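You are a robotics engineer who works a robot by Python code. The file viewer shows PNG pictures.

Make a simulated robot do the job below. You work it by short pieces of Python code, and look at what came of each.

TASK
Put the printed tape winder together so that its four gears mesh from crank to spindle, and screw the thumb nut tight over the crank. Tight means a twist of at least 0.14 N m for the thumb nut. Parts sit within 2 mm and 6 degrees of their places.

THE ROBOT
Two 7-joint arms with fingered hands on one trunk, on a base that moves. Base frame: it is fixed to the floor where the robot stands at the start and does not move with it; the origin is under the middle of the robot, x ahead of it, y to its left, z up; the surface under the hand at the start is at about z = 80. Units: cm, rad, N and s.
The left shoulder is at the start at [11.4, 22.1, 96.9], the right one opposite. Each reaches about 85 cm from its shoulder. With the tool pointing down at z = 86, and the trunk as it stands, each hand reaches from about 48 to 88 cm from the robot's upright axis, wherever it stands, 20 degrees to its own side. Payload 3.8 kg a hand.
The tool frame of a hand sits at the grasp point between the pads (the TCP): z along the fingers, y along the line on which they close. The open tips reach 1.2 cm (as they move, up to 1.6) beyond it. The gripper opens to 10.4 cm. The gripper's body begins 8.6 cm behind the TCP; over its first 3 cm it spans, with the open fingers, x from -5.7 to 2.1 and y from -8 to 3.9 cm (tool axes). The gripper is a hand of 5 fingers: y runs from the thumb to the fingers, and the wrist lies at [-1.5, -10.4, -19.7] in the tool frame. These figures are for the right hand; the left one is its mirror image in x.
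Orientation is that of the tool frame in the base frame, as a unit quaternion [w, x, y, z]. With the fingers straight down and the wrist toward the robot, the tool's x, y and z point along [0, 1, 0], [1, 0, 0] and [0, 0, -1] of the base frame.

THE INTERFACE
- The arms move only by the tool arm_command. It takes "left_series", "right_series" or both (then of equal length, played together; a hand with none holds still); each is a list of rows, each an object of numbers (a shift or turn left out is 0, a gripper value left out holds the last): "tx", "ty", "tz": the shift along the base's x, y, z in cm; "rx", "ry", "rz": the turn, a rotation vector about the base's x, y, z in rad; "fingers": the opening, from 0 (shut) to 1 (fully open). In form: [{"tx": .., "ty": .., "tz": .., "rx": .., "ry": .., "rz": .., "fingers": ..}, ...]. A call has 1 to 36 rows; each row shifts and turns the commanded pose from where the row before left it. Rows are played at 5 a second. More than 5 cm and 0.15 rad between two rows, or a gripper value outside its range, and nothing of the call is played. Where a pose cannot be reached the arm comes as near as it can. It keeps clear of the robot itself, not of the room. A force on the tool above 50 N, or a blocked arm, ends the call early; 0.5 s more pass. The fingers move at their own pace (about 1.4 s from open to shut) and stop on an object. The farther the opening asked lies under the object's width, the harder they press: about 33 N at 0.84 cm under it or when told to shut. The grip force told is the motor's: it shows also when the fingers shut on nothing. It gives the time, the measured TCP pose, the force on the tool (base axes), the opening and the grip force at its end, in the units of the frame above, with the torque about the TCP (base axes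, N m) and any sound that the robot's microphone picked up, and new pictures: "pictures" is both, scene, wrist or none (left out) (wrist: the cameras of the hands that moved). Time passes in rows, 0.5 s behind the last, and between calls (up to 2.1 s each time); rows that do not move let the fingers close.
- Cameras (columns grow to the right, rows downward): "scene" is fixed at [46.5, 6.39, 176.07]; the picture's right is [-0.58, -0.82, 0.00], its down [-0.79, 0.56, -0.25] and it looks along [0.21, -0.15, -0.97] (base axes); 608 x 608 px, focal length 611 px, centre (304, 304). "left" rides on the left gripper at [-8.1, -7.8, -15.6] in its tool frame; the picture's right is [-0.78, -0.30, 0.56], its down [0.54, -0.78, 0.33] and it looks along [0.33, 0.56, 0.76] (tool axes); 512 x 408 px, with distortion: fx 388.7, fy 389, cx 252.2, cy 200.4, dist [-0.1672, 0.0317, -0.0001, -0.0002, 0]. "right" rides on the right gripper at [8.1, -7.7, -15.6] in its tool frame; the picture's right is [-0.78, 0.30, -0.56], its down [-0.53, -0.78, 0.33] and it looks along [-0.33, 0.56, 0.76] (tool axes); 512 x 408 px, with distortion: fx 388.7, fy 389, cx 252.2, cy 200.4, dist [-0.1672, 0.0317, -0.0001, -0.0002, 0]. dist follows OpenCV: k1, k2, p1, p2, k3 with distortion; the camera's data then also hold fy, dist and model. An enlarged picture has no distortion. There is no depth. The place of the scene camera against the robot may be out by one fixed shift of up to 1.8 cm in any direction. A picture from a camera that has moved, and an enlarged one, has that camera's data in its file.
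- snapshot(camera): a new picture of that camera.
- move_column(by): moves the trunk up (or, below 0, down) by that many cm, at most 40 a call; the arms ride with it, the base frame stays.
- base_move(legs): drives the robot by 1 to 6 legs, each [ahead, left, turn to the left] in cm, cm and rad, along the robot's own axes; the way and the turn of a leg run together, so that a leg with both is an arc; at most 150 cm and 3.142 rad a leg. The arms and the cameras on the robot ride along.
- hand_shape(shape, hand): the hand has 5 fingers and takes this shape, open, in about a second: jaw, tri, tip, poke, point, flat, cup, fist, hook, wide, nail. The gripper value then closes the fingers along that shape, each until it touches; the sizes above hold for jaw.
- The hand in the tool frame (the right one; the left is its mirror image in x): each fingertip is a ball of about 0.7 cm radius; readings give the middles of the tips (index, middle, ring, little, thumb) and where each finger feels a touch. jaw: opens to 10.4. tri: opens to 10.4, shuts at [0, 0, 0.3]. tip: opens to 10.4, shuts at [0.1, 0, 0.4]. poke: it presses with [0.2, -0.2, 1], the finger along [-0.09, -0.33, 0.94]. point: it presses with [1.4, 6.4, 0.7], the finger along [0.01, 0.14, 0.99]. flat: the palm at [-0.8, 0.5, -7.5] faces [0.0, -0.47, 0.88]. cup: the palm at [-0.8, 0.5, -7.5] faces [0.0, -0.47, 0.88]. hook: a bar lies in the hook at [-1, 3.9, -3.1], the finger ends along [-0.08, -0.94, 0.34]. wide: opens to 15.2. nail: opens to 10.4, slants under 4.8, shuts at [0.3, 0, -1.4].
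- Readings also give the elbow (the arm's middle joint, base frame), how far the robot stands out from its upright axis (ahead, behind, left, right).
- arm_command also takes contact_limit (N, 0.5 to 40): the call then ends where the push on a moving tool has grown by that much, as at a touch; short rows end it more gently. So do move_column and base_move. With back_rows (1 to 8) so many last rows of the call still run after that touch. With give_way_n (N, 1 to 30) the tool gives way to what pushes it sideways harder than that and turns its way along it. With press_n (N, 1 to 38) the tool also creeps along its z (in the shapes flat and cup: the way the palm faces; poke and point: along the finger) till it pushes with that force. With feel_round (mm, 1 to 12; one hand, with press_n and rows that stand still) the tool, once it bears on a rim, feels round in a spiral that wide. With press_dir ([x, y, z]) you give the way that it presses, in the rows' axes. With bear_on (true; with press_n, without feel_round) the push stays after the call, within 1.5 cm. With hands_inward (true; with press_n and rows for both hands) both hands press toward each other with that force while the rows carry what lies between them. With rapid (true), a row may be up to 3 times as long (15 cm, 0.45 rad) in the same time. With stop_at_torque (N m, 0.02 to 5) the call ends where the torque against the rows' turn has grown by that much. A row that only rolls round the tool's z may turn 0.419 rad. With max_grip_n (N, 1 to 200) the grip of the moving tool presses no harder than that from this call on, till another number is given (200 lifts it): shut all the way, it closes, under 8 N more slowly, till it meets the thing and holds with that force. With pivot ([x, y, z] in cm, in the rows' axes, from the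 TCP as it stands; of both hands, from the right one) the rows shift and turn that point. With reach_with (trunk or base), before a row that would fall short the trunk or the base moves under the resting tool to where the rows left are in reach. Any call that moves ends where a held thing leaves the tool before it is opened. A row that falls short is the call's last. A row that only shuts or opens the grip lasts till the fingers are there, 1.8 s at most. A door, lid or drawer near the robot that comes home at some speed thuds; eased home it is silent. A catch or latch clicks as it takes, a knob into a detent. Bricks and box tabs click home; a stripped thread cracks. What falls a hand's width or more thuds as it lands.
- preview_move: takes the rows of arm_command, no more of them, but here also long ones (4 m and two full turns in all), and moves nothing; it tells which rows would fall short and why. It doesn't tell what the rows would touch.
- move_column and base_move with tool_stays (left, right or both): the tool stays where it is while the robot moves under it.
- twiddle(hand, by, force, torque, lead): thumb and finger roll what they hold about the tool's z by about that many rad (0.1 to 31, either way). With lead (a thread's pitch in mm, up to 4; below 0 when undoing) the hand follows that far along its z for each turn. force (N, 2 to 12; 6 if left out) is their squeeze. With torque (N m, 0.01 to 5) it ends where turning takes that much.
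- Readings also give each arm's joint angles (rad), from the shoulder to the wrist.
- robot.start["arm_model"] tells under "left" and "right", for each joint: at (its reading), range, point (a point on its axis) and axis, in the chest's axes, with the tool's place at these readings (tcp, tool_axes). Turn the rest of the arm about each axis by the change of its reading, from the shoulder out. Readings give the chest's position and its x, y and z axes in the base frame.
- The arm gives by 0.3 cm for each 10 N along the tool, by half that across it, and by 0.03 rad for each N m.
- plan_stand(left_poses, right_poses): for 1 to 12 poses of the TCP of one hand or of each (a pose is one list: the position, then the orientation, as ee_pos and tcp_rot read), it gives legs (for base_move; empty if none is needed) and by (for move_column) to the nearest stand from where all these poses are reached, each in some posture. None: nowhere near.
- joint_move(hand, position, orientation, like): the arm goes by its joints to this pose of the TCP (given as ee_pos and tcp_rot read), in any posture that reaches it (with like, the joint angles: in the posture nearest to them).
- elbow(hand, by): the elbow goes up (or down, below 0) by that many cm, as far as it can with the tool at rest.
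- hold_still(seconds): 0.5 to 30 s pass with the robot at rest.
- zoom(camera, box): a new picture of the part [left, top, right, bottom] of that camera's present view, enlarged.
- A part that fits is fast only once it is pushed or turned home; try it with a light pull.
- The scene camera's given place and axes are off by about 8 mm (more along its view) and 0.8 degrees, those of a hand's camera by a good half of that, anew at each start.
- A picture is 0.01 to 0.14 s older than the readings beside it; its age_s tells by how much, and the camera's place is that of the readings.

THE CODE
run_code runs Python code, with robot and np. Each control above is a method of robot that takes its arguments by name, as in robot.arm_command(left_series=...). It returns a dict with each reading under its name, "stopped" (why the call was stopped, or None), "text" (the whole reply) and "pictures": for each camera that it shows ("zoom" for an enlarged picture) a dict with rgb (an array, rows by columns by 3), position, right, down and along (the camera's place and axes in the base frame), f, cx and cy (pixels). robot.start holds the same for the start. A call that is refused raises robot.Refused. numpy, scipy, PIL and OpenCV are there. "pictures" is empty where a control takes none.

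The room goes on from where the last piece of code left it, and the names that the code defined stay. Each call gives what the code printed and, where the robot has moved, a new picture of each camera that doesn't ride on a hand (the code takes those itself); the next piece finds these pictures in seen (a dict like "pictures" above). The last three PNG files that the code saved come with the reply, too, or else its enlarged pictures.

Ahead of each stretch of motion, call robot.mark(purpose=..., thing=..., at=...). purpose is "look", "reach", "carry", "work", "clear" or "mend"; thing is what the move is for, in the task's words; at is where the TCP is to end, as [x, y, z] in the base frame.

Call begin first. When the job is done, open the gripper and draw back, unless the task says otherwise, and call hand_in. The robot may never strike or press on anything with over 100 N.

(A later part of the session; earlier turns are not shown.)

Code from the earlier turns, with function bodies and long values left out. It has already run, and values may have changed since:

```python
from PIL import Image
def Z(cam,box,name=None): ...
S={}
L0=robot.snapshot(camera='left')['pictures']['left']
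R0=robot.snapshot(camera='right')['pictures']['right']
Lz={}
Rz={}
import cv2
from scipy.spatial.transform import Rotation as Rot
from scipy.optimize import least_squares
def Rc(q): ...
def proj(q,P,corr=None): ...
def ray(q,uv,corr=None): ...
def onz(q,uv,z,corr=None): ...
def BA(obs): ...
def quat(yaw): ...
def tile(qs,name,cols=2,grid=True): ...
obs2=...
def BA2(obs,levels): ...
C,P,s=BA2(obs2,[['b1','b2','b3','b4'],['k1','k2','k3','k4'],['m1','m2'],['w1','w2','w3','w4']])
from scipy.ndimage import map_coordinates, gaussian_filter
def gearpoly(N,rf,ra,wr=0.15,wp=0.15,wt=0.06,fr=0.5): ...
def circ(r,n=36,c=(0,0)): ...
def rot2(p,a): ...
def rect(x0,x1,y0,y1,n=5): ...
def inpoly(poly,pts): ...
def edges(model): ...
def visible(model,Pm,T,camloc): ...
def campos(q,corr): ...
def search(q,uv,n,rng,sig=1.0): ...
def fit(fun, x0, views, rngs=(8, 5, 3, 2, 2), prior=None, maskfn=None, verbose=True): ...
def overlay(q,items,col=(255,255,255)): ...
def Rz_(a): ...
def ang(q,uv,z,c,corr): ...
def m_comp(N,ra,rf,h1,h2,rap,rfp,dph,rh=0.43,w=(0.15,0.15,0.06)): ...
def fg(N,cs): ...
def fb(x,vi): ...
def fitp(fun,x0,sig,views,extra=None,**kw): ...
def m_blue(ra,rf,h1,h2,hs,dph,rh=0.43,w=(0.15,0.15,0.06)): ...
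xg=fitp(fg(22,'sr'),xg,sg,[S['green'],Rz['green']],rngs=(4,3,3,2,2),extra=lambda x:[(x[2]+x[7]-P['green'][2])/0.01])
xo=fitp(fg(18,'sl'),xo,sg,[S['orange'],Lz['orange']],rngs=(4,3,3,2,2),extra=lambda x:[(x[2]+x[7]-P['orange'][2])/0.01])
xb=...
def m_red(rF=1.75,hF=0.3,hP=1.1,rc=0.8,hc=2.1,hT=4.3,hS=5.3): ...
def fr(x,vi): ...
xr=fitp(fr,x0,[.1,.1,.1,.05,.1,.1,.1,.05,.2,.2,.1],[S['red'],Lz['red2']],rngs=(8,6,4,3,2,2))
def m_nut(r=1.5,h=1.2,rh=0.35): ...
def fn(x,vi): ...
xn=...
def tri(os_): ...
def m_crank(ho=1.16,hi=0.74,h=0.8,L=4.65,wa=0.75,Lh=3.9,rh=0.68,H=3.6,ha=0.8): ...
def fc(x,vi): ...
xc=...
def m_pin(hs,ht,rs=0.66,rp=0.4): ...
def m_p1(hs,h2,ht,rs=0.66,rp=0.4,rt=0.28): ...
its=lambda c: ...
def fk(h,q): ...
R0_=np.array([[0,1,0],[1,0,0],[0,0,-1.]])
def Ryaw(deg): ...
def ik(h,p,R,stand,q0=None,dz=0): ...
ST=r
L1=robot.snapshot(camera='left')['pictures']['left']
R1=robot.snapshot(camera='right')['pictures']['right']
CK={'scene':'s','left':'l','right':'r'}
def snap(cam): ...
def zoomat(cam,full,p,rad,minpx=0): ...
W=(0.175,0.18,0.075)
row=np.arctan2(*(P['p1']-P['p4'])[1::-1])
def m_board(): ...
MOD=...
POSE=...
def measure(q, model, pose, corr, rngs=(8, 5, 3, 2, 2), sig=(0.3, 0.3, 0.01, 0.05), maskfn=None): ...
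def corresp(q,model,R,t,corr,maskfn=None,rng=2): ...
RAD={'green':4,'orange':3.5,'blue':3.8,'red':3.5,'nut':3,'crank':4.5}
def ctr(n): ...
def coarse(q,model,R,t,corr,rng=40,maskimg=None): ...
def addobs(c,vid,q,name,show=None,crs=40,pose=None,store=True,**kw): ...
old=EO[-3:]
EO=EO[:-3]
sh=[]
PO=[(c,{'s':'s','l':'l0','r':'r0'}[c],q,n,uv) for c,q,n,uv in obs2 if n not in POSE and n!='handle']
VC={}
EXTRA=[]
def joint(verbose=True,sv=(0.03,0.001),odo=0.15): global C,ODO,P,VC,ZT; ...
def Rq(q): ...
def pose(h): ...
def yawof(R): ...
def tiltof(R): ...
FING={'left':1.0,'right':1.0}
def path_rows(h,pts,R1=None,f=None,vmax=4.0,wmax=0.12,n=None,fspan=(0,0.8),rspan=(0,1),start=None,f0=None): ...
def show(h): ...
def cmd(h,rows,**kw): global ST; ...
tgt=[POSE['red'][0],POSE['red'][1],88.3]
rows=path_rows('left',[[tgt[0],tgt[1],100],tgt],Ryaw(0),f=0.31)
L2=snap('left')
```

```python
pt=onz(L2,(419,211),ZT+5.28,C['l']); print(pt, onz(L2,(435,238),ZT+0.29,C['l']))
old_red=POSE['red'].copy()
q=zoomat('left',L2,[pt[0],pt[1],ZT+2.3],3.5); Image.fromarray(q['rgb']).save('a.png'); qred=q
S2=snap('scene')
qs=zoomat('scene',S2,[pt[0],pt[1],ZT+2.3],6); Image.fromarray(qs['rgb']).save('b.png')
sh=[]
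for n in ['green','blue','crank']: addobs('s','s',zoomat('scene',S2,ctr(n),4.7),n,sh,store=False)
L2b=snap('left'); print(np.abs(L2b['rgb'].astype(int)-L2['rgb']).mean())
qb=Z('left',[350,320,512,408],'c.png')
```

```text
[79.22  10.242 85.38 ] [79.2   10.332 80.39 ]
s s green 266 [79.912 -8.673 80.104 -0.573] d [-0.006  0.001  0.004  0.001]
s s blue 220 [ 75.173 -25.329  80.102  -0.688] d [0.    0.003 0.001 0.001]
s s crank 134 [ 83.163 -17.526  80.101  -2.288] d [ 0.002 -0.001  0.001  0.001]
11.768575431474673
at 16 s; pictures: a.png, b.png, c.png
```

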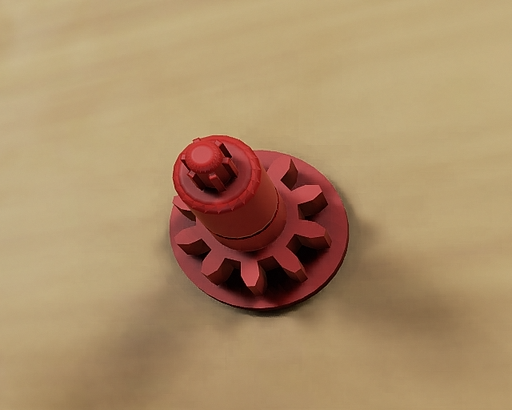

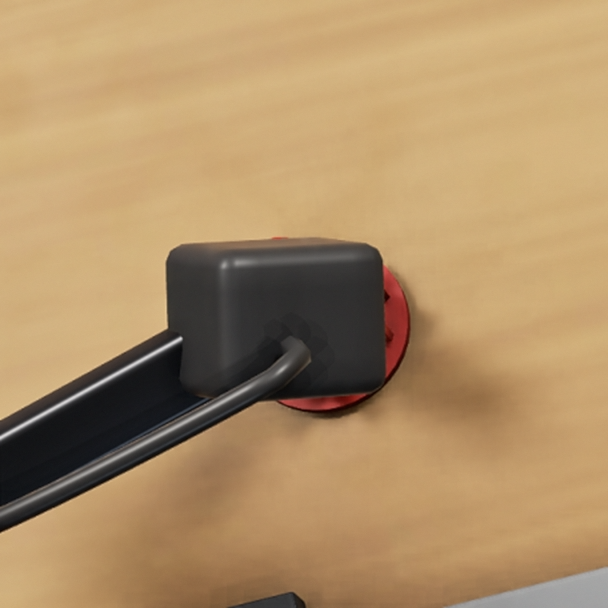

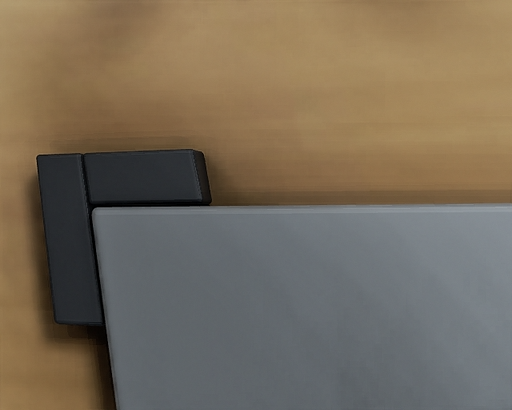

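```python
MOD['red2']=MOD['red']; RAD['red2']=3.5
best=None
for a in np.radians([0,9,18,27]):
    x=addobs('l','l2',qred,'red2',pose=[79.2,10.3,ZT,old_red[3]+a],crs=10,store=False)
POSE['red2']=addobs('l','l2',qred,'red2',pose=[79.2,10.3,ZT,old_red[3]],crs=10,store=False)
sh=[]
qt=Z('left',[195,205,325,340]); qt['cam']='l'
p,R=pose('left'); im=qt['rgb'].copy()
def drawtips(q,h,c,im=None,r=0.7):
    p,R=pose(h); im=q['rgb'].copy() if im is None else im
    for i in (0,4):
        w=p+R@np.array(ST[h+'_fingertips'][i]); u=proj(q,w,c)[0]; d=(w-campos(q,c))@q['along']
        cv2.circle(im,(int(u[0]*16),int(u[1]*16)),int(q['f']*r/d*16),(255,0,0),1,cv2.LINE_AA,4); cv2.circle(im,(int(u[0]),int(u[1])),2,(255,0,0),-1)
    return im
Image.fromarray(cv2.resize(drawtips(qt,'left',C['l']),None,fx=2,fy=2,interpolation=cv2.INTER_CUBIC)).save('a.png')
x=POSE['red2']; Image.fromarray(overlay(qred,[(MOD['red'],Rz_(x[3]),x[:3],C['l'])])).save('b.png')
print(proj(qb,P['b1'],C['l']),proj(qb,P['k1'],C['l']))
```

```text
l l2 red2 185 [79.256 10.398 80.108 -2.365] d [ 0.056  0.098  0.007 -0.019]
l l2 red2 161 [79.253 10.381 80.104 -2.172] d [0.053 0.081 0.004 0.017]
l l2 red2 168 [79.259 10.392 80.106 -2.052] d [ 0.059  0.092  0.005 -0.019]
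l l2 red2 154 [79.247 10.383 80.105 -1.888] d [ 0.047  0.083  0.005 -0.013]
l l2 red2 185 [79.256 10.398 80.108 -2.365] d [ 0.056  0.098  0.007 -0.019]
[[ 97.653 196.544]] [[ 43.397 145.67 ]]
at 16 s; pictures: a.png, b.png
```

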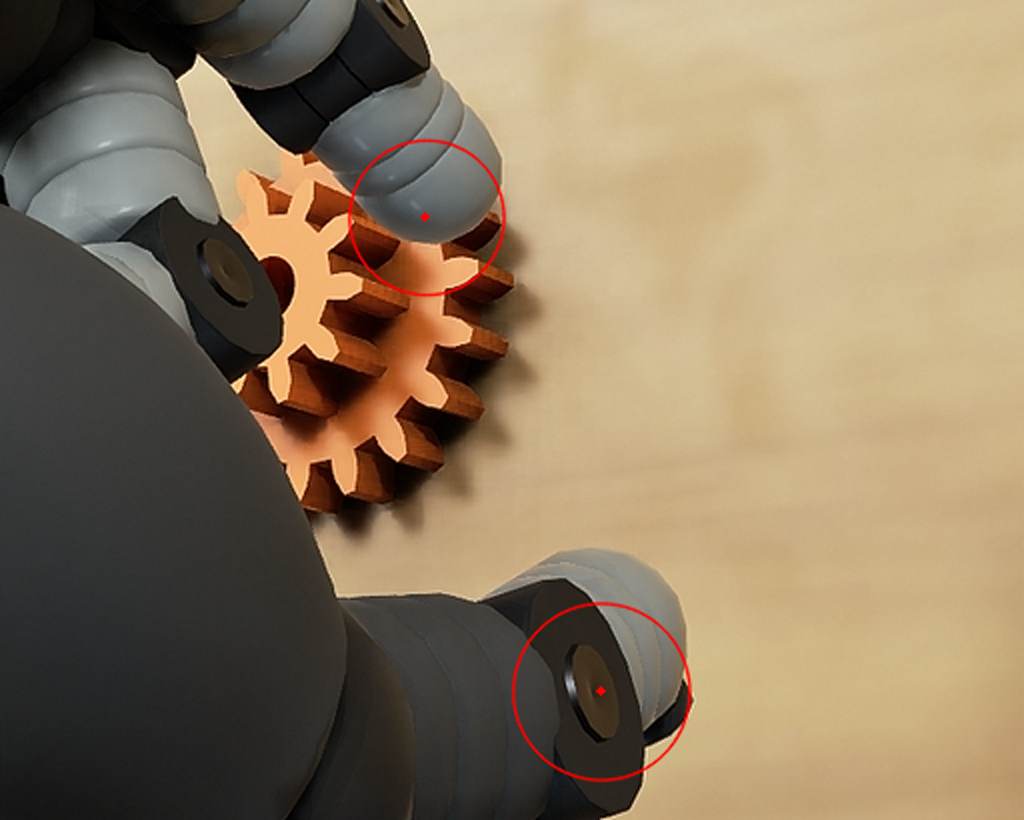

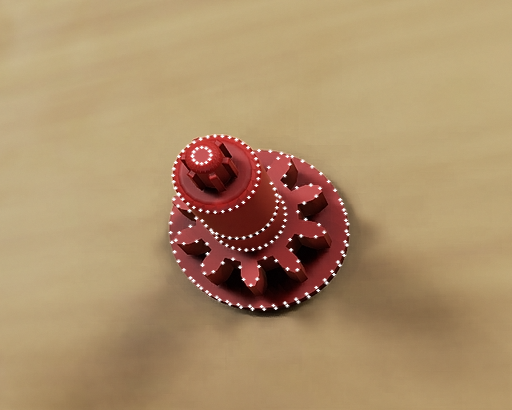

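```python
def colmask(q,name):
    key=('m',name)
    if key in q: return q[key]
    hsv=cv2.cvtColor(cv2.GaussianBlur(q['rgb'],(0,0),1),cv2.COLOR_RGB2HSV).astype(int); H,Sa,V=hsv[...,0],hsv[...,1],hsv[...,2]
    m={'red':((H<7)|(H>168))&(Sa>90),'orange':(H<17)&(H>1)&(Sa>105),'green':(H>45)&(H<85)&(Sa>70),'blue':(H>98)&(H<125)&(Sa>100),'crank':(H>21)&(H<33)&(Sa>150)}[name.rstrip('0123456789')]&(V>25)
    q[key]=m; return m
def graymask(q):
    if 'gm' not in q:
        hsv=cv2.cvtColor(cv2.GaussianBlur(q['rgb'],(0,0),1),cv2.COLOR_RGB2HSV).astype(int); q['gm']=hsv[...,1]<60
    return q['gm']
def mk(name,nogray=False):
    def f(q,uv,n):
        m=colmask(q,name); H,Wd=m.shape
        g=lambda m,p:m[np.clip(p[:,1].astype(int),0,H-1),np.clip(p[:,0].astype(int),0,Wd-1)]
        ok=g(m,uv+3*n)|g(m,uv-3*n)
        if nogray: gm=graymask(q); ok&=~(g(gm,uv+4*n)|g(gm,uv-4*n))
        return ok
    return f
TIPO=[]
def addtip(h,q,i,uv,sig=3.0):
    p,R=pose(h); w=p+R@np.array(ST[h+'_fingertips'][i]); c=h[0]
    EXTRA.append(lambda Cc,zt,Pp,Po,w=w,q=q,uv=np.array(uv),c=c:(proj(q,w,Cc[c])[0]-uv)/sig)
addtip('left',qt,0,(212.5,84)); addtip('left',qt,4,(300,318.5))
sh=[]
addobs('l','l2',qt,'orange',sh,crs=30,maskfn=mk('orange',True))
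addobs('l','l2',qred,'red2',sh,crs=6)
PO+=[('l','l2',qb,'b1',(91,207)),('l','l2',qb,'k1',(36,154))]
joint()
tile(sh,'a.png')
```

```text
l l2 orange 117 [85.689 24.01  80.104 -0.479] d [-0.014  0.343  0.004  0.004]
l l2 red2 186 [79.253 10.397 80.115 -2.365] d [-0.003 -0.001  0.007 -0.   ]
cost 71.44739515789719 zt 80.13738393122617 0.15019564104194197 odo [ 0.044 -0.037  0.002]
s [-0.974  0.704  1.689] [-6.362 -7.862 -0.145] sd [0.193 0.19  0.156] [1.815 1.752 2.407]
l [-0.273  0.376 -0.409] [-1.346  1.178 -1.24 ] sd [0.045 0.06  0.169] [1.828 1.402 2.098]
r [-0.31   0.158  0.147] [-0.491 -1.564 -5.719] sd [0.164 0.113 0.146] [1.939 1.894 2.122]
p1 [68.42  13.89  86.661]
p2 [67.072 10.278 84.824]
p3 [65.648  6.439 83.864]
p4 [64.345  3.083 83.47 ]
b1 [74.2   16.193 81.379]
blue [ 74.916 -24.944  80.137  -0.686]
crank [ 82.863 -17.114  80.137  -2.285]
green [79.592 -8.288 80.137 -0.571]
nut [72.959 28.766 80.137 -0.42 ]
orange [85.237 24.018 80.137 -0.48 ]
red [79.067 18.747 80.137 -2.343]
red2 [78.899 10.534 80.137 -2.363]
l0 [-0.015  0.018  0.008] [-1.014 -0.934  0.852]
l1 [-0.023  0.002 -0.053] [ 0.222 -0.514 -0.882]
l2 [ 0.036 -0.025  0.041] [ 0.923  1.515 -0.035]
r0 [0.025 0.006 0.001] [-0.55   1.58   0.286]
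r1 [-0.028 -0.004  0.   ] [ 0.53  -1.642 -0.515]
at 16 s; pictures: a.png
```

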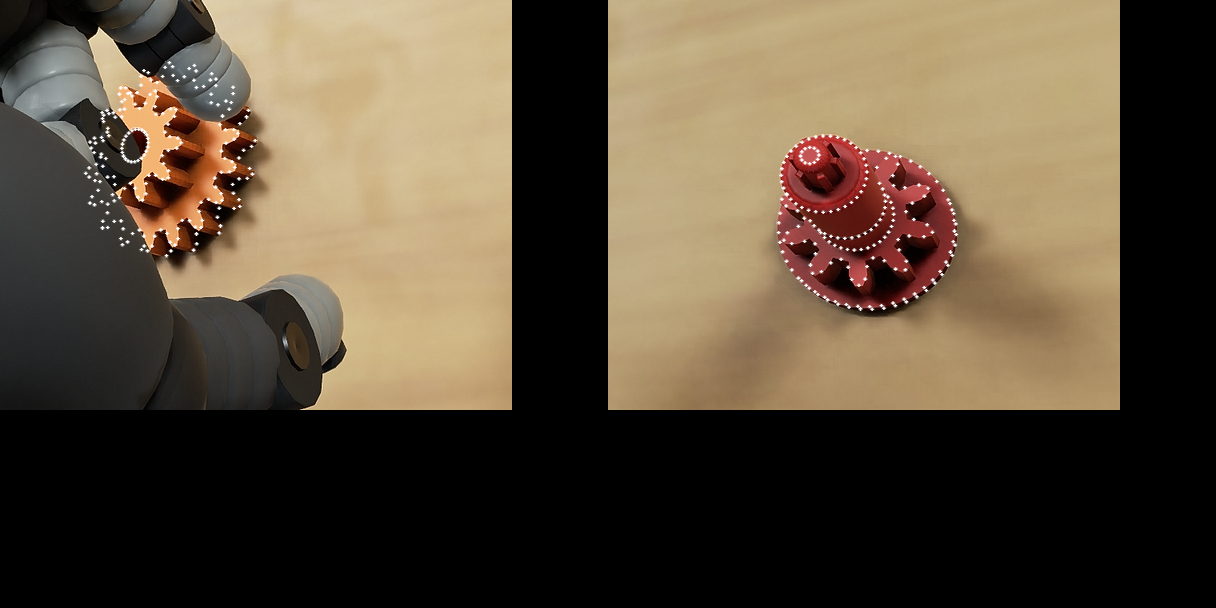

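```python
x=POSE['red2']; tgt=np.array([x[0],x[1],ZT+3.3+0.38])
robot.mark(purpose='reach',thing='red spindle gear',at=list(tgt))
rows=path_rows('left',[[x[0],x[1],88.2],tgt+[0,0,3],tgt],Ryaw(-8),vmax=2.5)
print(len(rows))
cmd('left',rows)
L3=snap('left'); p,R=pose('left')
q3=zoomat('left',L3,p+[0,0,-1.3],4.0)
Image.fromarray(L3['rgb']).save('a.png')
sh=[]; x=addobs('l','l3',q3,'red2',sh,crs=20,maskfn=mk('red',True))
Image.fromarray(cv2.resize(drawtips(q3,'left',C['l'],sh[0]),None,fx=2,fy=2,interpolation=cv2.INTER_CUBIC)).save('b.png')
print(R.T@(x[:3]-p))
```

```text
7
left pos [79.15 10.42 83.71] yaw -7.87 tilt [0.098 0.237] F [0.5, 0.2, -0.2] T [0.01, 0.01, 0.01] w 3.17 grip 0.0 tips [0.05, 2.26, 0.39] [-0.05, -2.31, 0.36] stopped None
    left joints allow a turn about the tool's z of: [1.571, -1.396]
l l3 red2 135 [78.92  11.037 80.142 -2.356] d [0.02  0.503 0.005 0.007]
[ 0.576 -0.297  3.57 ]
at 18 s; pictures: scene, a.png, b.png
```

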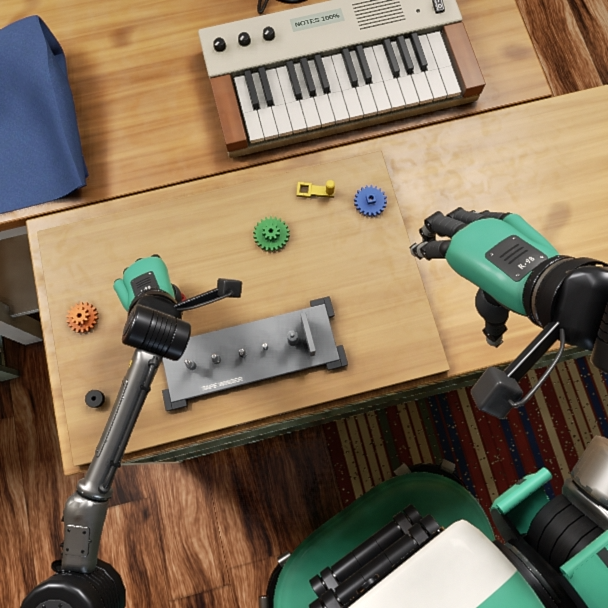

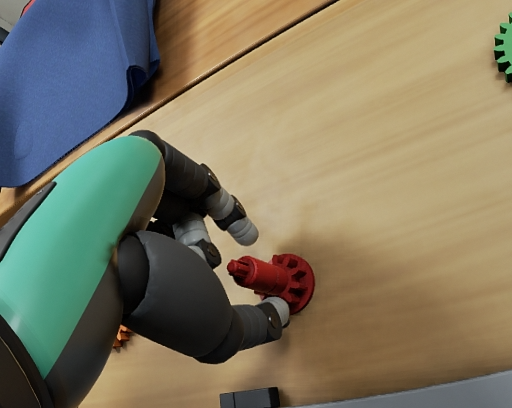

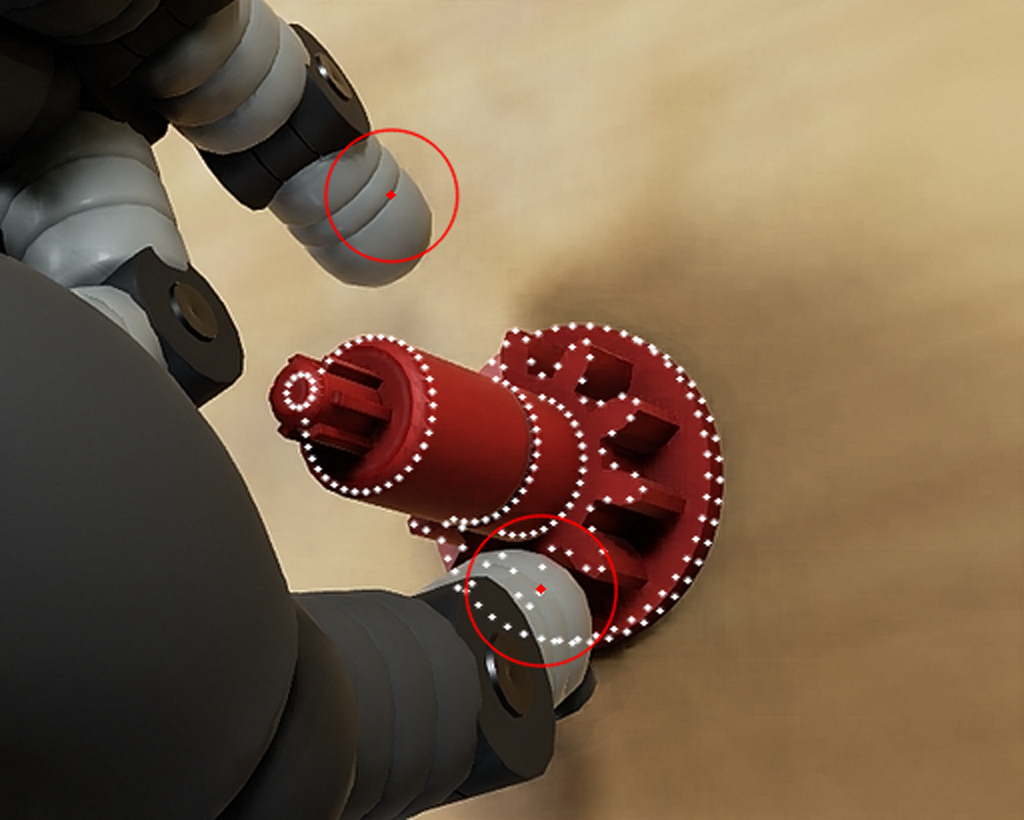

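```python
def snap(cam):
    global ST
    r=robot.snapshot(camera=cam); 
    if 'left_ee_pos' in r: ST=r
    return r['pictures'][cam]
r=robot.snapshot(camera='left'); print(r.keys()); print(r['text'])
for q in (L2,L2b,qred,qt,L3,q3,r['pictures']['left']): print(q['position'],q['along'],q['right'],q['age_s'])
MOUNT={}
for h,q in (('left',L0),('right',R0)):
    p=np.array(robot.start[h+'_ee_pos']); R=Rq(robot.start[h+'_tcp_rot']); MOUNT[h[0]]=(R.T@(q['position']-p),R.T@Rc(q)); print(MOUNT[h[0]])
def toolof(q,c):
    t,Rm=MOUNT[c]; R=Rc(q)@np.linalg.inv(Rm); return q['position']-R@t,R
for q in (L2,qt,L3,q3): p,R=toolof(q,'l'); print(p,yawof(R),tiltof(R))
```

```text
dict_keys(['stopped', 'text', 'taken', 'pictures'])
taken
[ 71.92  10.03 103.65] [ 0.557  0.336 -0.759] [-0.296 -0.774 -0.56 ] 0.026
[ 71.92  10.03 103.65] [ 0.557  0.336 -0.759] [-0.296 -0.774 -0.56 ] 0.026
[ 71.92  10.03 103.65] [ 0.557  0.336 -0.759] [-0.296 -0.774 -0.56 ] 0.026
[ 71.92  10.03 103.65] [ 0.557  0.336 -0.759] [-0.296 -0.774 -0.56 ] 0.026
[70.41  3.38 99.5 ] [ 0.591  0.258 -0.764] [-0.401 -0.728 -0.556] 0.024
[70.41  3.38 99.5 ] [ 0.591  0.258 -0.764] [-0.401 -0.728 -0.556] 0.024
[70.41  3.38 99.5 ] [ 0.591  0.258 -0.764] [-0.401 -0.728 -0.556] 0.024
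(array([ -8.228,  -7.849, -15.782]), array([[-0.776,  0.535,  0.334],
       [-0.298, -0.777,  0.554],
       [ 0.556,  0.331,  0.762]]))
(array([  8.088,  -7.858, -15.553]), array([[-0.776, -0.536, -0.334],
       [ 0.298, -0.777,  0.555],
       [-0.557,  0.331,  0.762]]))
[79.832 18.317 87.93 ] -0.03250144111907419 [ 0.229 -0.21 ]
[79.832 18.317 87.93 ] -0.03250144111907419 [ 0.229 -0.21 ]
[79.228 10.521 83.699] -7.671724110685188 [0.125 0.22 ]
[79.228 10.521 83.699] -7.671724110685188 [0.125 0.22 ]
at 18 s; pictures: none, as the robot has not moved
```

```python
prev=ST
ST=robot.hold_still(seconds=0.5); show('left'); print(prev['left_joint angles'],ST['left_joint angles'],prev['chest position'],ST['chest position'],ST['right_ee_pos'],prev['right_ee_pos'])
q=snap('left'); print(q['position'])
MOUNT['l']=(np.array([-8.1,-7.8,-15.6]),MOUNT['l'][1]); MOUNT['r']=(np.array([8.1,-7.7,-15.6]),MOUNT['r'][1])
for c in 'lr':
    U,_,Vt=np.linalg.svd(MOUNT[c][1]); MOUNT[c]=(MOUNT[c][0],U@Vt)
def tipsw(q,c,tips): p,R=toolof(q,c); return [p+R@np.array(tips[i]) for i in (0,4)]
tp=ST['left_fingertips']
print(proj(qt,tipsw(qt,'l',tp)),proj(qt,tipsw(qt,'l',tp),C['l']))
print(proj(q3,tipsw(q3,'l',tp)),proj(q3,tipsw(q3,'l',tp),C['l']))
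```

```text
left pos [79.14 10.42 83.67] yaw -7.87 tilt [0.098 0.237] F [-0.6, -0.3, -0.4] T [0.02, 0.04, -0.01] w 3.17 grip 0.2 tips [0.05, 2.26, 0.39] [-0.05, -2.31, 0.36] stopped None
    left_mean force: [-0.37, -0.04, 0.06]
    right_mean force: [-0.06, -0.2, -0.08]
[1.962, 0.379, -1.408, 1.365, 1.065, -1.326, 0.866] [1.962, 0.379, -1.408, 1.368, 1.063, -1.326, 0.866] [16.88, 8.32, 98.5] [16.87, 8.32, 98.5] [52.07, -14.7, 114.34] [52.07, -14.71, 114.34]
[70.38  3.39 99.45]
[[207.969  89.052]
 [295.462 327.178]] [[221.956  64.874]
 [309.358 294.46 ]]
[[178.91  115.273]
 [254.411 320.748]] [[190.979  94.41 ]
 [266.402 292.516]]
at 19 s; pictures: scene
```

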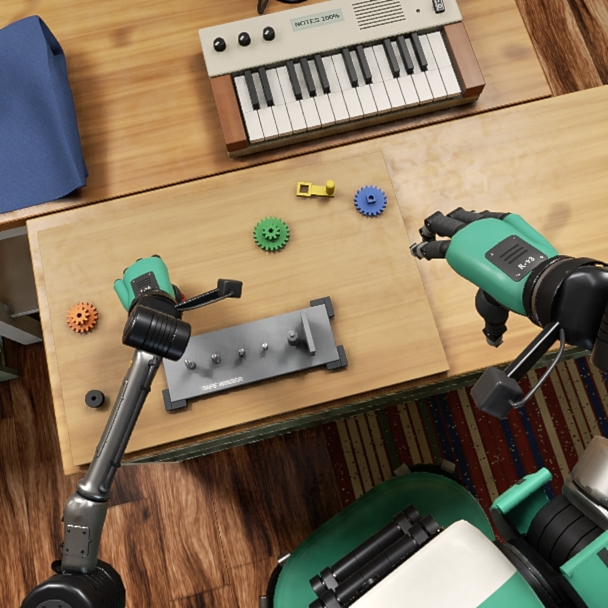

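```python
d12=np.array([old_red[0],old_red[1],88.3])-np.array([64.21,29.95,113.56]); d23=tgt-np.array([79.49,18.47,88.17])
CUM={'left':d12+d23,'right':np.zeros(3)}
OFFS={'left':[np.array([64.21,29.95,113.56]),toolof(L1,'l')[0],np.array([79.49,18.47,88.17])-d12,toolof(L2,'l')[0]-d12,np.array([79.15,10.42,83.69])-d12-d23,toolof(L3,'l')[0]-d12-d23],
      'right':[np.array([52.06,-14.7,114.35]),toolof(R1,'r')[0]]}
print(np.array(OFFS['left'])); print(np.array(OFFS['right']))
print(robot.start['left_ee_pos'],toolof(L0,'l')[0],robot.start['right_ee_pos'],toolof(R0,'r')[0])
om=np.mean(OFFS['left'],0); print(om,om+CUM['left'])
def setpos(q,c,p):
    R=toolof(q,c)[1]; q.setdefault('pos0',q['position'].copy()); q['position']=p+R@MOUNT[c][0]
O=np.array(OFFS['left'])
VP={'l0':(np.array(robot.start['left_ee_pos'])+toolof(L0,'l')[0])/2,'r0':(np.array(robot.start['right_ee_pos'])+toolof(R0,'r')[0])/2,'r1':np.mean(OFFS['right'],0),
    'l1':(om+O[:2].mean(0))/2,'l2':(om+O[2:4].mean(0))/2+d12,'l3':(om+O[4:6].mean(0))/2+d12+d23}
for o in EO+PO:
    if o[0]!='s': setpos(o[2],o[0],VP[o[1]])
EXTRA=[]
def addtip(h,q,i,uv,sig=3.0,tips=None):
    c=h[0]; p,R=toolof(q,c); w=p+R@np.array((ST[h+'_fingertips'] if tips is None else tips)[i]); q={k:v for k,v in q.items() if k!='rgb'}
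    EXTRA.append(lambda Cc,zt,Pp,Po,w=w,q=q,uv=np.array(uv),c=c:(proj(q,w,Cc[c])[0]-uv)/sig)
addtip('left',qt,0,(212.5,84)); addtip('left',qt,4,(300,318.5))
joint(sv=(0.08,0.0015))
def drawtips(q,h,c,im=None,r=0.7):
    p,R=toolof(q,h[0]); im=q['rgb'].copy() if im is None else im
    for i in (0,4):
        w=p+R@np.array(ST[h+'_fingertips'][i]); u=proj(q,w,c)[0]; d=(w-campos(q,c))@q['along']
        cv2.circle(im,(int(u[0]*16-8),int(u[1]*16-8)),int(q['f']*r/d*16),(255,0,0),1,cv2.LINE_AA,4); cv2.circle(im,(int(u[0]),int(u[1])),2,(255,0,0),-1)
    return im
for zz in (-0.2,0,0.2):
    x=addobs('l','l3',q3,'red2',pose=POSE['red2']+[0,0,zz,0],crs=20,maskfn=mk('red',True),store=False)
    p,R=toolof(q3,'l'); print(R.T@(x[:3]-p))
x=addobs('l','l3',q3,'red2',pose=POSE['red2'],crs=20,maskfn=mk('red',True),store=False,sig=(1,1,1,.05)); print(R.T@(x[:3]-p))
```

```text
[[ 64.21   29.95  113.56 ]
 [ 64.389  29.927 113.394]
 [ 64.202  30.012 113.43 ]
 [ 64.494  29.731 113.371]
 [ 64.453  29.899 113.303]
 [ 64.465  29.879 113.494]]
[[ 52.06  -14.7   114.35 ]
 [ 51.988 -14.914 114.338]]
[54.46, 22.97, 113.35] [ 54.411  22.842 113.532] [42.24, -21.67, 114.36] [ 42.083 -21.682 114.311]
[ 64.369  29.9   113.425] [79.066 10.421 83.813]
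cost 67.40372522444623 zt 80.07211588240625 0.15222768550487806 odo [ 0.128 -0.068  0.001]
s [-1.009  0.553  1.759] [-6.067 -7.973  0.337] sd [0.2   0.196 0.16 ] [1.888 1.849 2.589]
l [-0.098  0.034 -0.271] [-1.021  0.548 -0.008] sd [0.048 0.063 0.17 ] [2.052 1.726 2.263]
r [-0.214  0.128  0.311] [-1.05  -0.563 -5.029] sd [0.169 0.13  0.155] [2.222 2.06  2.325]
p1 [68.621 13.818 86.59 ]
p2 [67.274 10.207 84.748]
p3 [65.845  6.37  83.791]
p4 [64.544  3.014 83.389]
b1 [74.422 16.131 81.3  ]
blue [ 75.105 -25.037  80.072  -0.686]
crank [ 83.059 -17.207  80.072  -2.285]
green [79.789 -8.374 80.072 -0.571]
nut [73.168 28.702 80.072 -0.42 ]
orange [85.455 23.946 80.072 -0.48 ]
red [79.276 18.672 80.072 -2.343]
red2 [79.106 10.489 80.072 -2.362]
l0 [-0.086  0.045 -0.076] [-0.473 -0.918  0.83 ]
l1 [-0.118  0.084 -0.108] [-1.005 -1.446 -0.915]
l2 [ 0.031 -0.028  0.164] [0.709 1.165 0.311]
l3 [ 0.14  -0.131  0.001] [ 0.909  1.074 -0.209]
r0 [0.047 0.008 0.015] [-0.59   0.933  0.448]
r1 [-0.065  0.002  0.011] [ 0.495 -0.983 -0.901]
l l3 red2 129 [79.192 10.793 79.877 -2.362] d [ 0.086  0.304  0.005 -0.   ]
[0.379 0.046 3.923]
l l3 red2 133 [79.083 10.721 80.077 -2.356] d [-0.024  0.231  0.005  0.005]
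[ 0.292 -0.054  3.723]
l l3 red2 148 [78.975 10.66  80.278 -2.35 ] d [-0.131  0.171  0.006  0.011]
[ 0.218 -0.153  3.522]
l l3 red2 150 [78.903 10.61  80.437 -2.352] d [-0.204  0.121  0.365  0.01 ]
[ 0.159 -0.219  3.364]
at 19 s; pictures: none, as the robot has not moved
```

```python
CR={'left':Ryaw(-8)@(Ryaw(0).T@Ryaw(0)),'right':None}
def est(h): return np.mean(OFFS[h],0)+CUM[h]
def cmd(h,rows,free=True,**kw):
    global ST
    ST=robot.arm_command(**{h+'_series':rows},**kw)
    for r in rows:
        if 'fingers' in r: FING[h]=r['fingers']
    CUM[h]=CUM[h]+np.sum([[r.get(k,0) for k in('tx','ty','tz')] for r in rows],0)
    if ST['stopped'] or not free: OFFS[h]=[]
    OFFS[h].append(np.array(ST[h+'_ee_pos'])-CUM[h])
    show(h); print('   est',est(h)); return ST
def look(h):
    q=snap(h); OFFS[h].append(toolof(q,h[0])[0]-CUM[h]); print('   cam-derived',toolof(q,h[0])[0],'est',est(h)); return q
p,R=pose('left'); d=R@np.array([0.22,-0.08,0])
robot.mark(purpose='reach',thing='red spindle gear',at=list(est('left')+d))
cmd('left',[dict(tx=float(d[0]),ty=float(d[1]),fingers=0.26),dict(fingers=0.2),dict(fingers=0.0)],max_grip_n=10)
L4=look('left'); p,R=toolof(L4,'l')
q4=zoomat('left',L4,p+[0,0,-1.3],4.0)
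def inhand(q,h,name,t0,yaw0,sig=(.3,.3,.15,.05,.05,.1),crs=20,nogray=True,showto=None):
    # 6-dof pose of a held part in the tool frame; t0 in tool frame; yaw0 = part yaw minus hand yaw (rad)
    c=h[0]; p,R=toolof(q,c); Ro=R@R0_.T@Rz_(yaw0); t=p+R@np.array(t0,float); model=MOD[name]
    if crs: t=t+coarse(q,model,Ro,t,C[c],crs,maskimg=cv2.dilate(colmask(q,name).astype(np.uint8),np.ones((7,7))) if name!='nut' else None)
    f=lambda x,vi:(model,Rot.from_rotvec(x[3:]).as_matrix()@Ro,x[:3],C[c])
    x=fitp(f,np.r_[t,0,0,0],sig,[q],rngs=(6,4,3,2,2),maskfn=mk(name,nogray) if name!='nut' else None)
    m,Rw,tw,_=f(x,0); tl=R.T@(tw-p); Rl=R.T@Rw
    print(name,'in tool',tl,'axis in tool',Rl[:,2],'rel yaw %.2f'%np.degrees(np.arctan2((R0_@Rl)[1,0],(R0_@Rl)[0,0])),'world',tw,'axis',Rw[:,2])
    im=drawtips(q,h,C[c],overlay(q,[(m,Rw,tw,C[c])]))
    if showto: Image.fromarray(cv2.resize(im,None,fx=2,fy=2,interpolation=cv2.INTER_CUBIC)).save(showto)
    return tl,Rl
tl,Rl=inhand(q4,'left','red',[0.05,0,3.65],-2.356+np.radians(7.8),showto='a.png')
```

```text
left pos [79.04 10.55 83.72] yaw -7.87 tilt [0.098 0.237] F [-0.3, 0.3, 0.2] T [-0.03, -0.02, 0.01] w 1.0 grip 4.7 tips [-0.09, 1.11, 0.37] [0.0, -1.23, 0.22] stopped None
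    left_mean force: [0.06, 0.16, 0.21]
    left_touch: [[-0.33, 0.59, 0.41], -, -, -, [-0.16, -0.6, 0.29]]
    right_mean force: [-0.35, 0.08, 0.05]
    left joints allow a turn about the tool's z of: [1.571, -1.396]
   est [79.02  10.636 83.799]
   cam-derived [79.251 10.531 83.71 ] est [79.049 10.623 83.788]
n [136] rms 0.45
red in tool [-0.138  0.423  3.487] axis in tool [-0.002  0.006 -1.   ] rel yaw -133.57 world [79.643 10.343 80.221] axis [ 0.008 -0.004  1.   ]
at 21 s; pictures: scene, a.png
```

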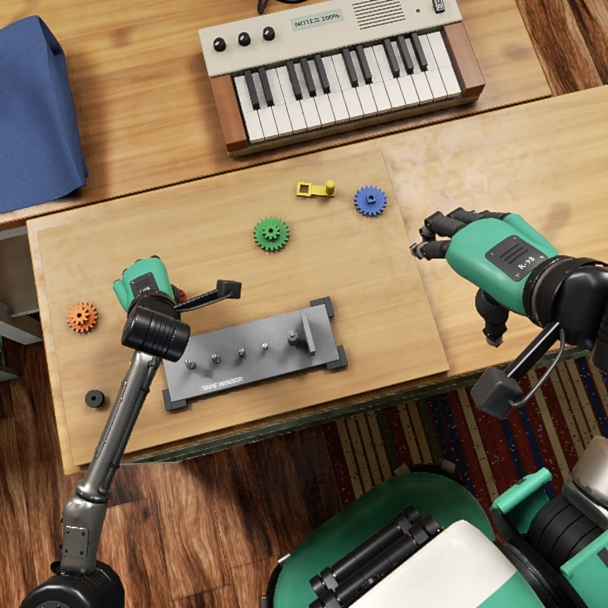

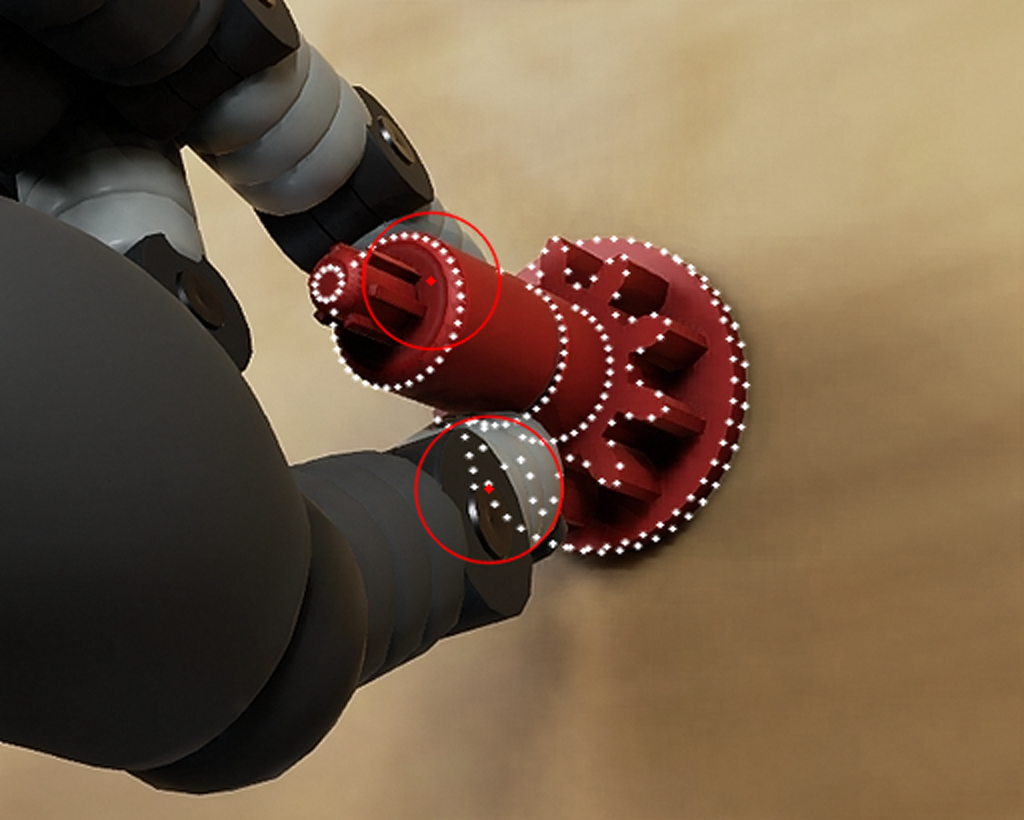

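```python
ST=robot.hold_still(seconds=0.5); show('left'); print(ST['left_fingertips'])
L5=snap('left'); p,R=toolof(L5,'l')
q5=zoomat('left',L5,p+[0,0,-1.0],3.5)
Image.fromarray(cv2.resize(q5['rgb'],None,fx=2,fy=2,interpolation=cv2.INTER_CUBIC)).save('a.png')
tl,Rl=inhand(q5,'left','red',[-0.1,0.4,3.5],np.radians(-133.6),sig=(1,1,1,.1,.1,.1))
R2=snap('right'); qr=zoomat('right',R2,[79.1,10.5,83],5)
if qr is not None: Image.fromarray(cv2.resize(qr['rgb'],None,fx=2,fy=2,interpolation=cv2.INTER_CUBIC)).save('b.png')
S3=snap('scene'); qs=zoomat('scene',S3,[79.1,10.5,82],5); Image.fromarray(qs['rgb']).save('c.png')
```

```text
left pos [79.04 10.56 83.72] yaw -7.87 tilt [0.098 0.237] F [1.1, 0.4, -0.5] T [0.0, 0.01, 0.01] w 1.06 grip 4.3 tips [-0.09, 1.11, 0.37] [-0.05, -1.17, 0.35] stopped None
    left_mean force: [0.03, -0.15, -0.07]
    left_touch: [[-0.34, 0.66, 0.26], -, -, -, [-0.3, -0.64, 0.29]]
    right_mean force: [-0.28, -0.11, -0.3]
[[-0.09, 1.11, 0.37], [0.79, -0.38, -5.55], [2.49, -0.73, -6.31], [3.61, -0.7, -6.83], [-0.05, -1.17, 0.35]]
n [138] rms 0.41
red in tool [-0.209  0.462  3.352] axis in tool [-0.001 -0.035 -0.999] rel yaw -133.36 world [79.672 10.267 80.356] axis [-0.032  0.002  1.   ]
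at 21 s; pictures: scene, a.png, b.png, c.png
```

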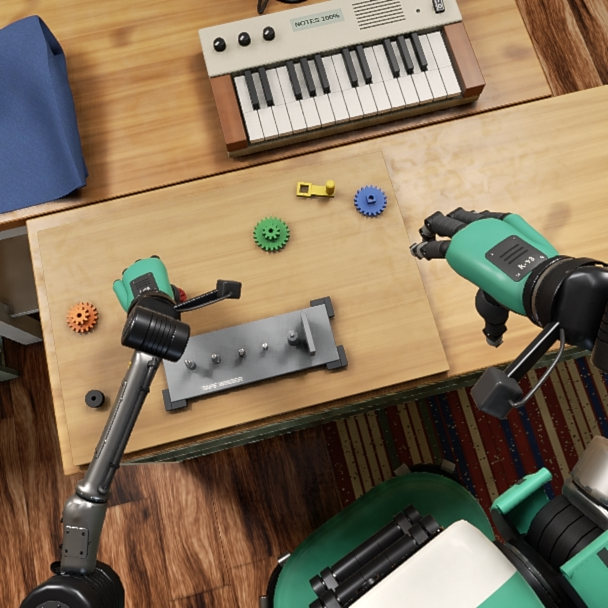

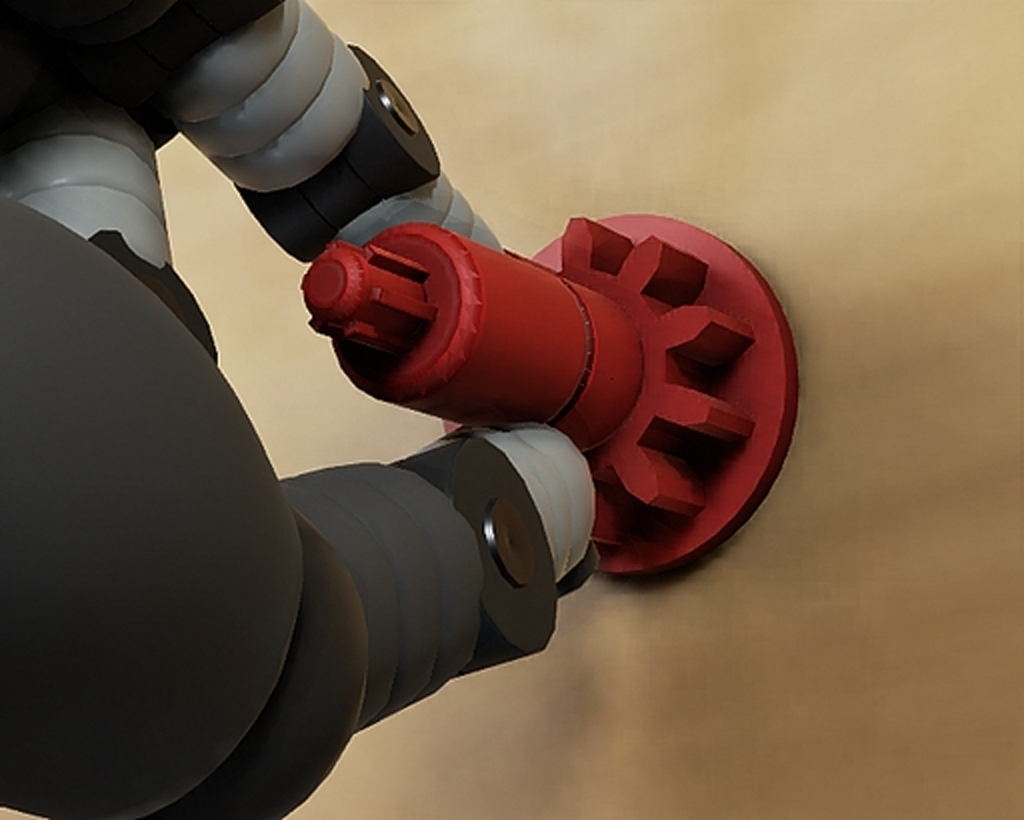

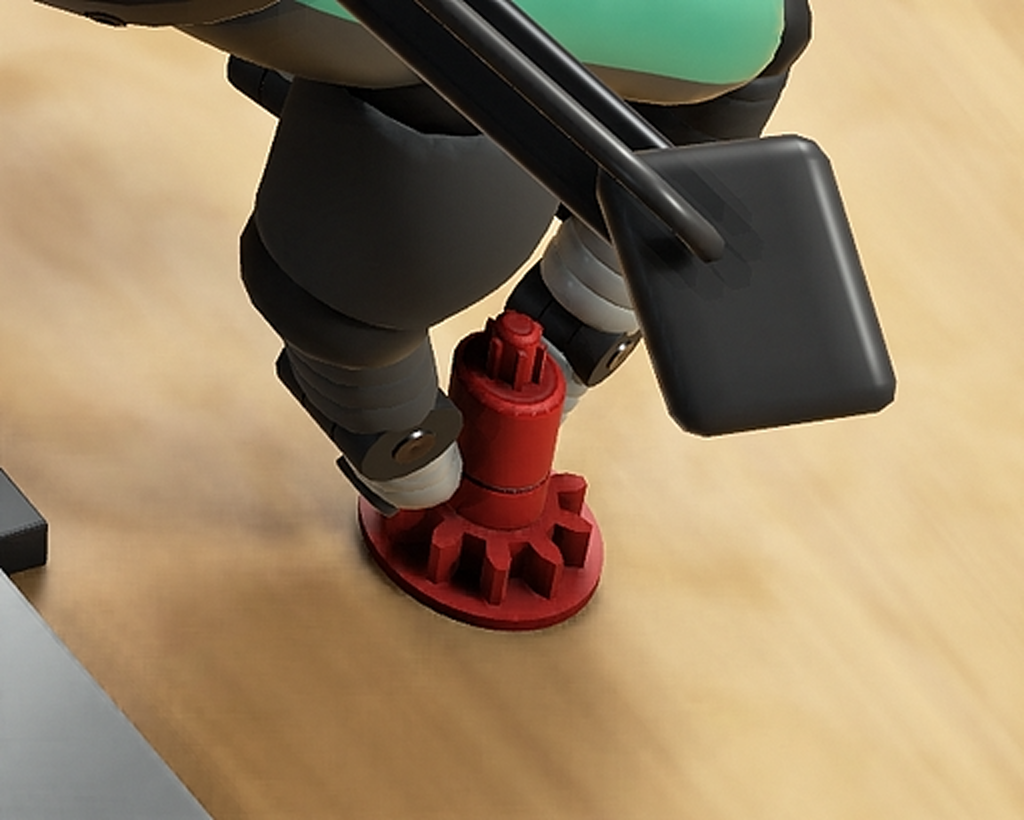

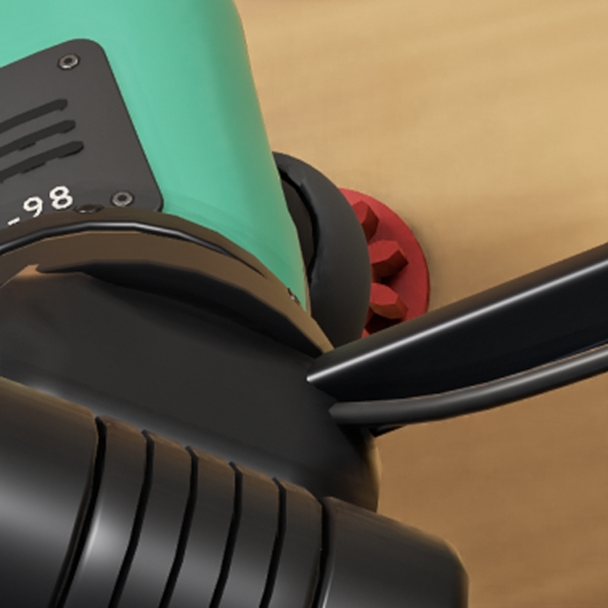

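```python
def crop(q,box,s):
    x0,y0,x1,y1=box; im=cv2.resize(q['rgb'][y0:y1,x0:x1],None,fx=s,fy=s,interpolation=cv2.INTER_CUBIC); return im
def circs(q,c,tips,corr,box,s,col):
    p,R=toolof(q,c); out=[]
    for i in (0,4):
        w=p+R@np.array(tips[i]); v=w-campos(q,corr); v/=np.linalg.norm(v); a=np.cross(v,[0,0,1]); a/=np.linalg.norm(a); b=np.cross(v,a)
        th=np.linspace(0,2*np.pi,40); out.append((proj(q,w+0.7*(np.cos(th)[:,None]*a+np.sin(th)[:,None]*b),corr)-box[:2])*s)
    return out
tL1=[[0.01,5.85,0.21],0,0,0,[0.09,-5.88,0.24]]
def showtips(q,c,tips,box,s,corrs):
    im=crop(q,box,s)
    for corr,col in corrs:
        for pts in circs(q,c,tips,corr,np.array(box),s,col): cv2.polylines(im,[np.round(pts).astype(np.int32)],True,col,1,cv2.LINE_AA)
    return im
c1=np.array([-0.15,0.0,-1.1,0,0,0])
ims=[showtips(L1,'l',tL1,b,10,[(np.zeros(6),(255,0,0)),(c1,(0,255,0))]) for b in ([195,152,255,212],[268,348,328,408])]
tile(ims,'a.png')
qri=Z('right',[250,145,325,205]); qrt=Z('right',[165,348,240,408])
tR=ST['right_fingertips']; print(tR)
tile([showtips(q,'r',tR,[0,0,512,410],1,[(np.zeros(6),(255,0,0)),(c1*[0,0,1,0,0,0],(0,255,0))]) for q in (qri,qrt)],'b.png')
```

```text
[[0.6, 5.79, 0.31], [-1.16, 5.92, 0.43], [-2.86, 5.92, 0.04], [-4.27, 5.71, -1.87], [-0.03, -5.83, 0.18]]
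at 21 s; pictures: a.png, b.png
```

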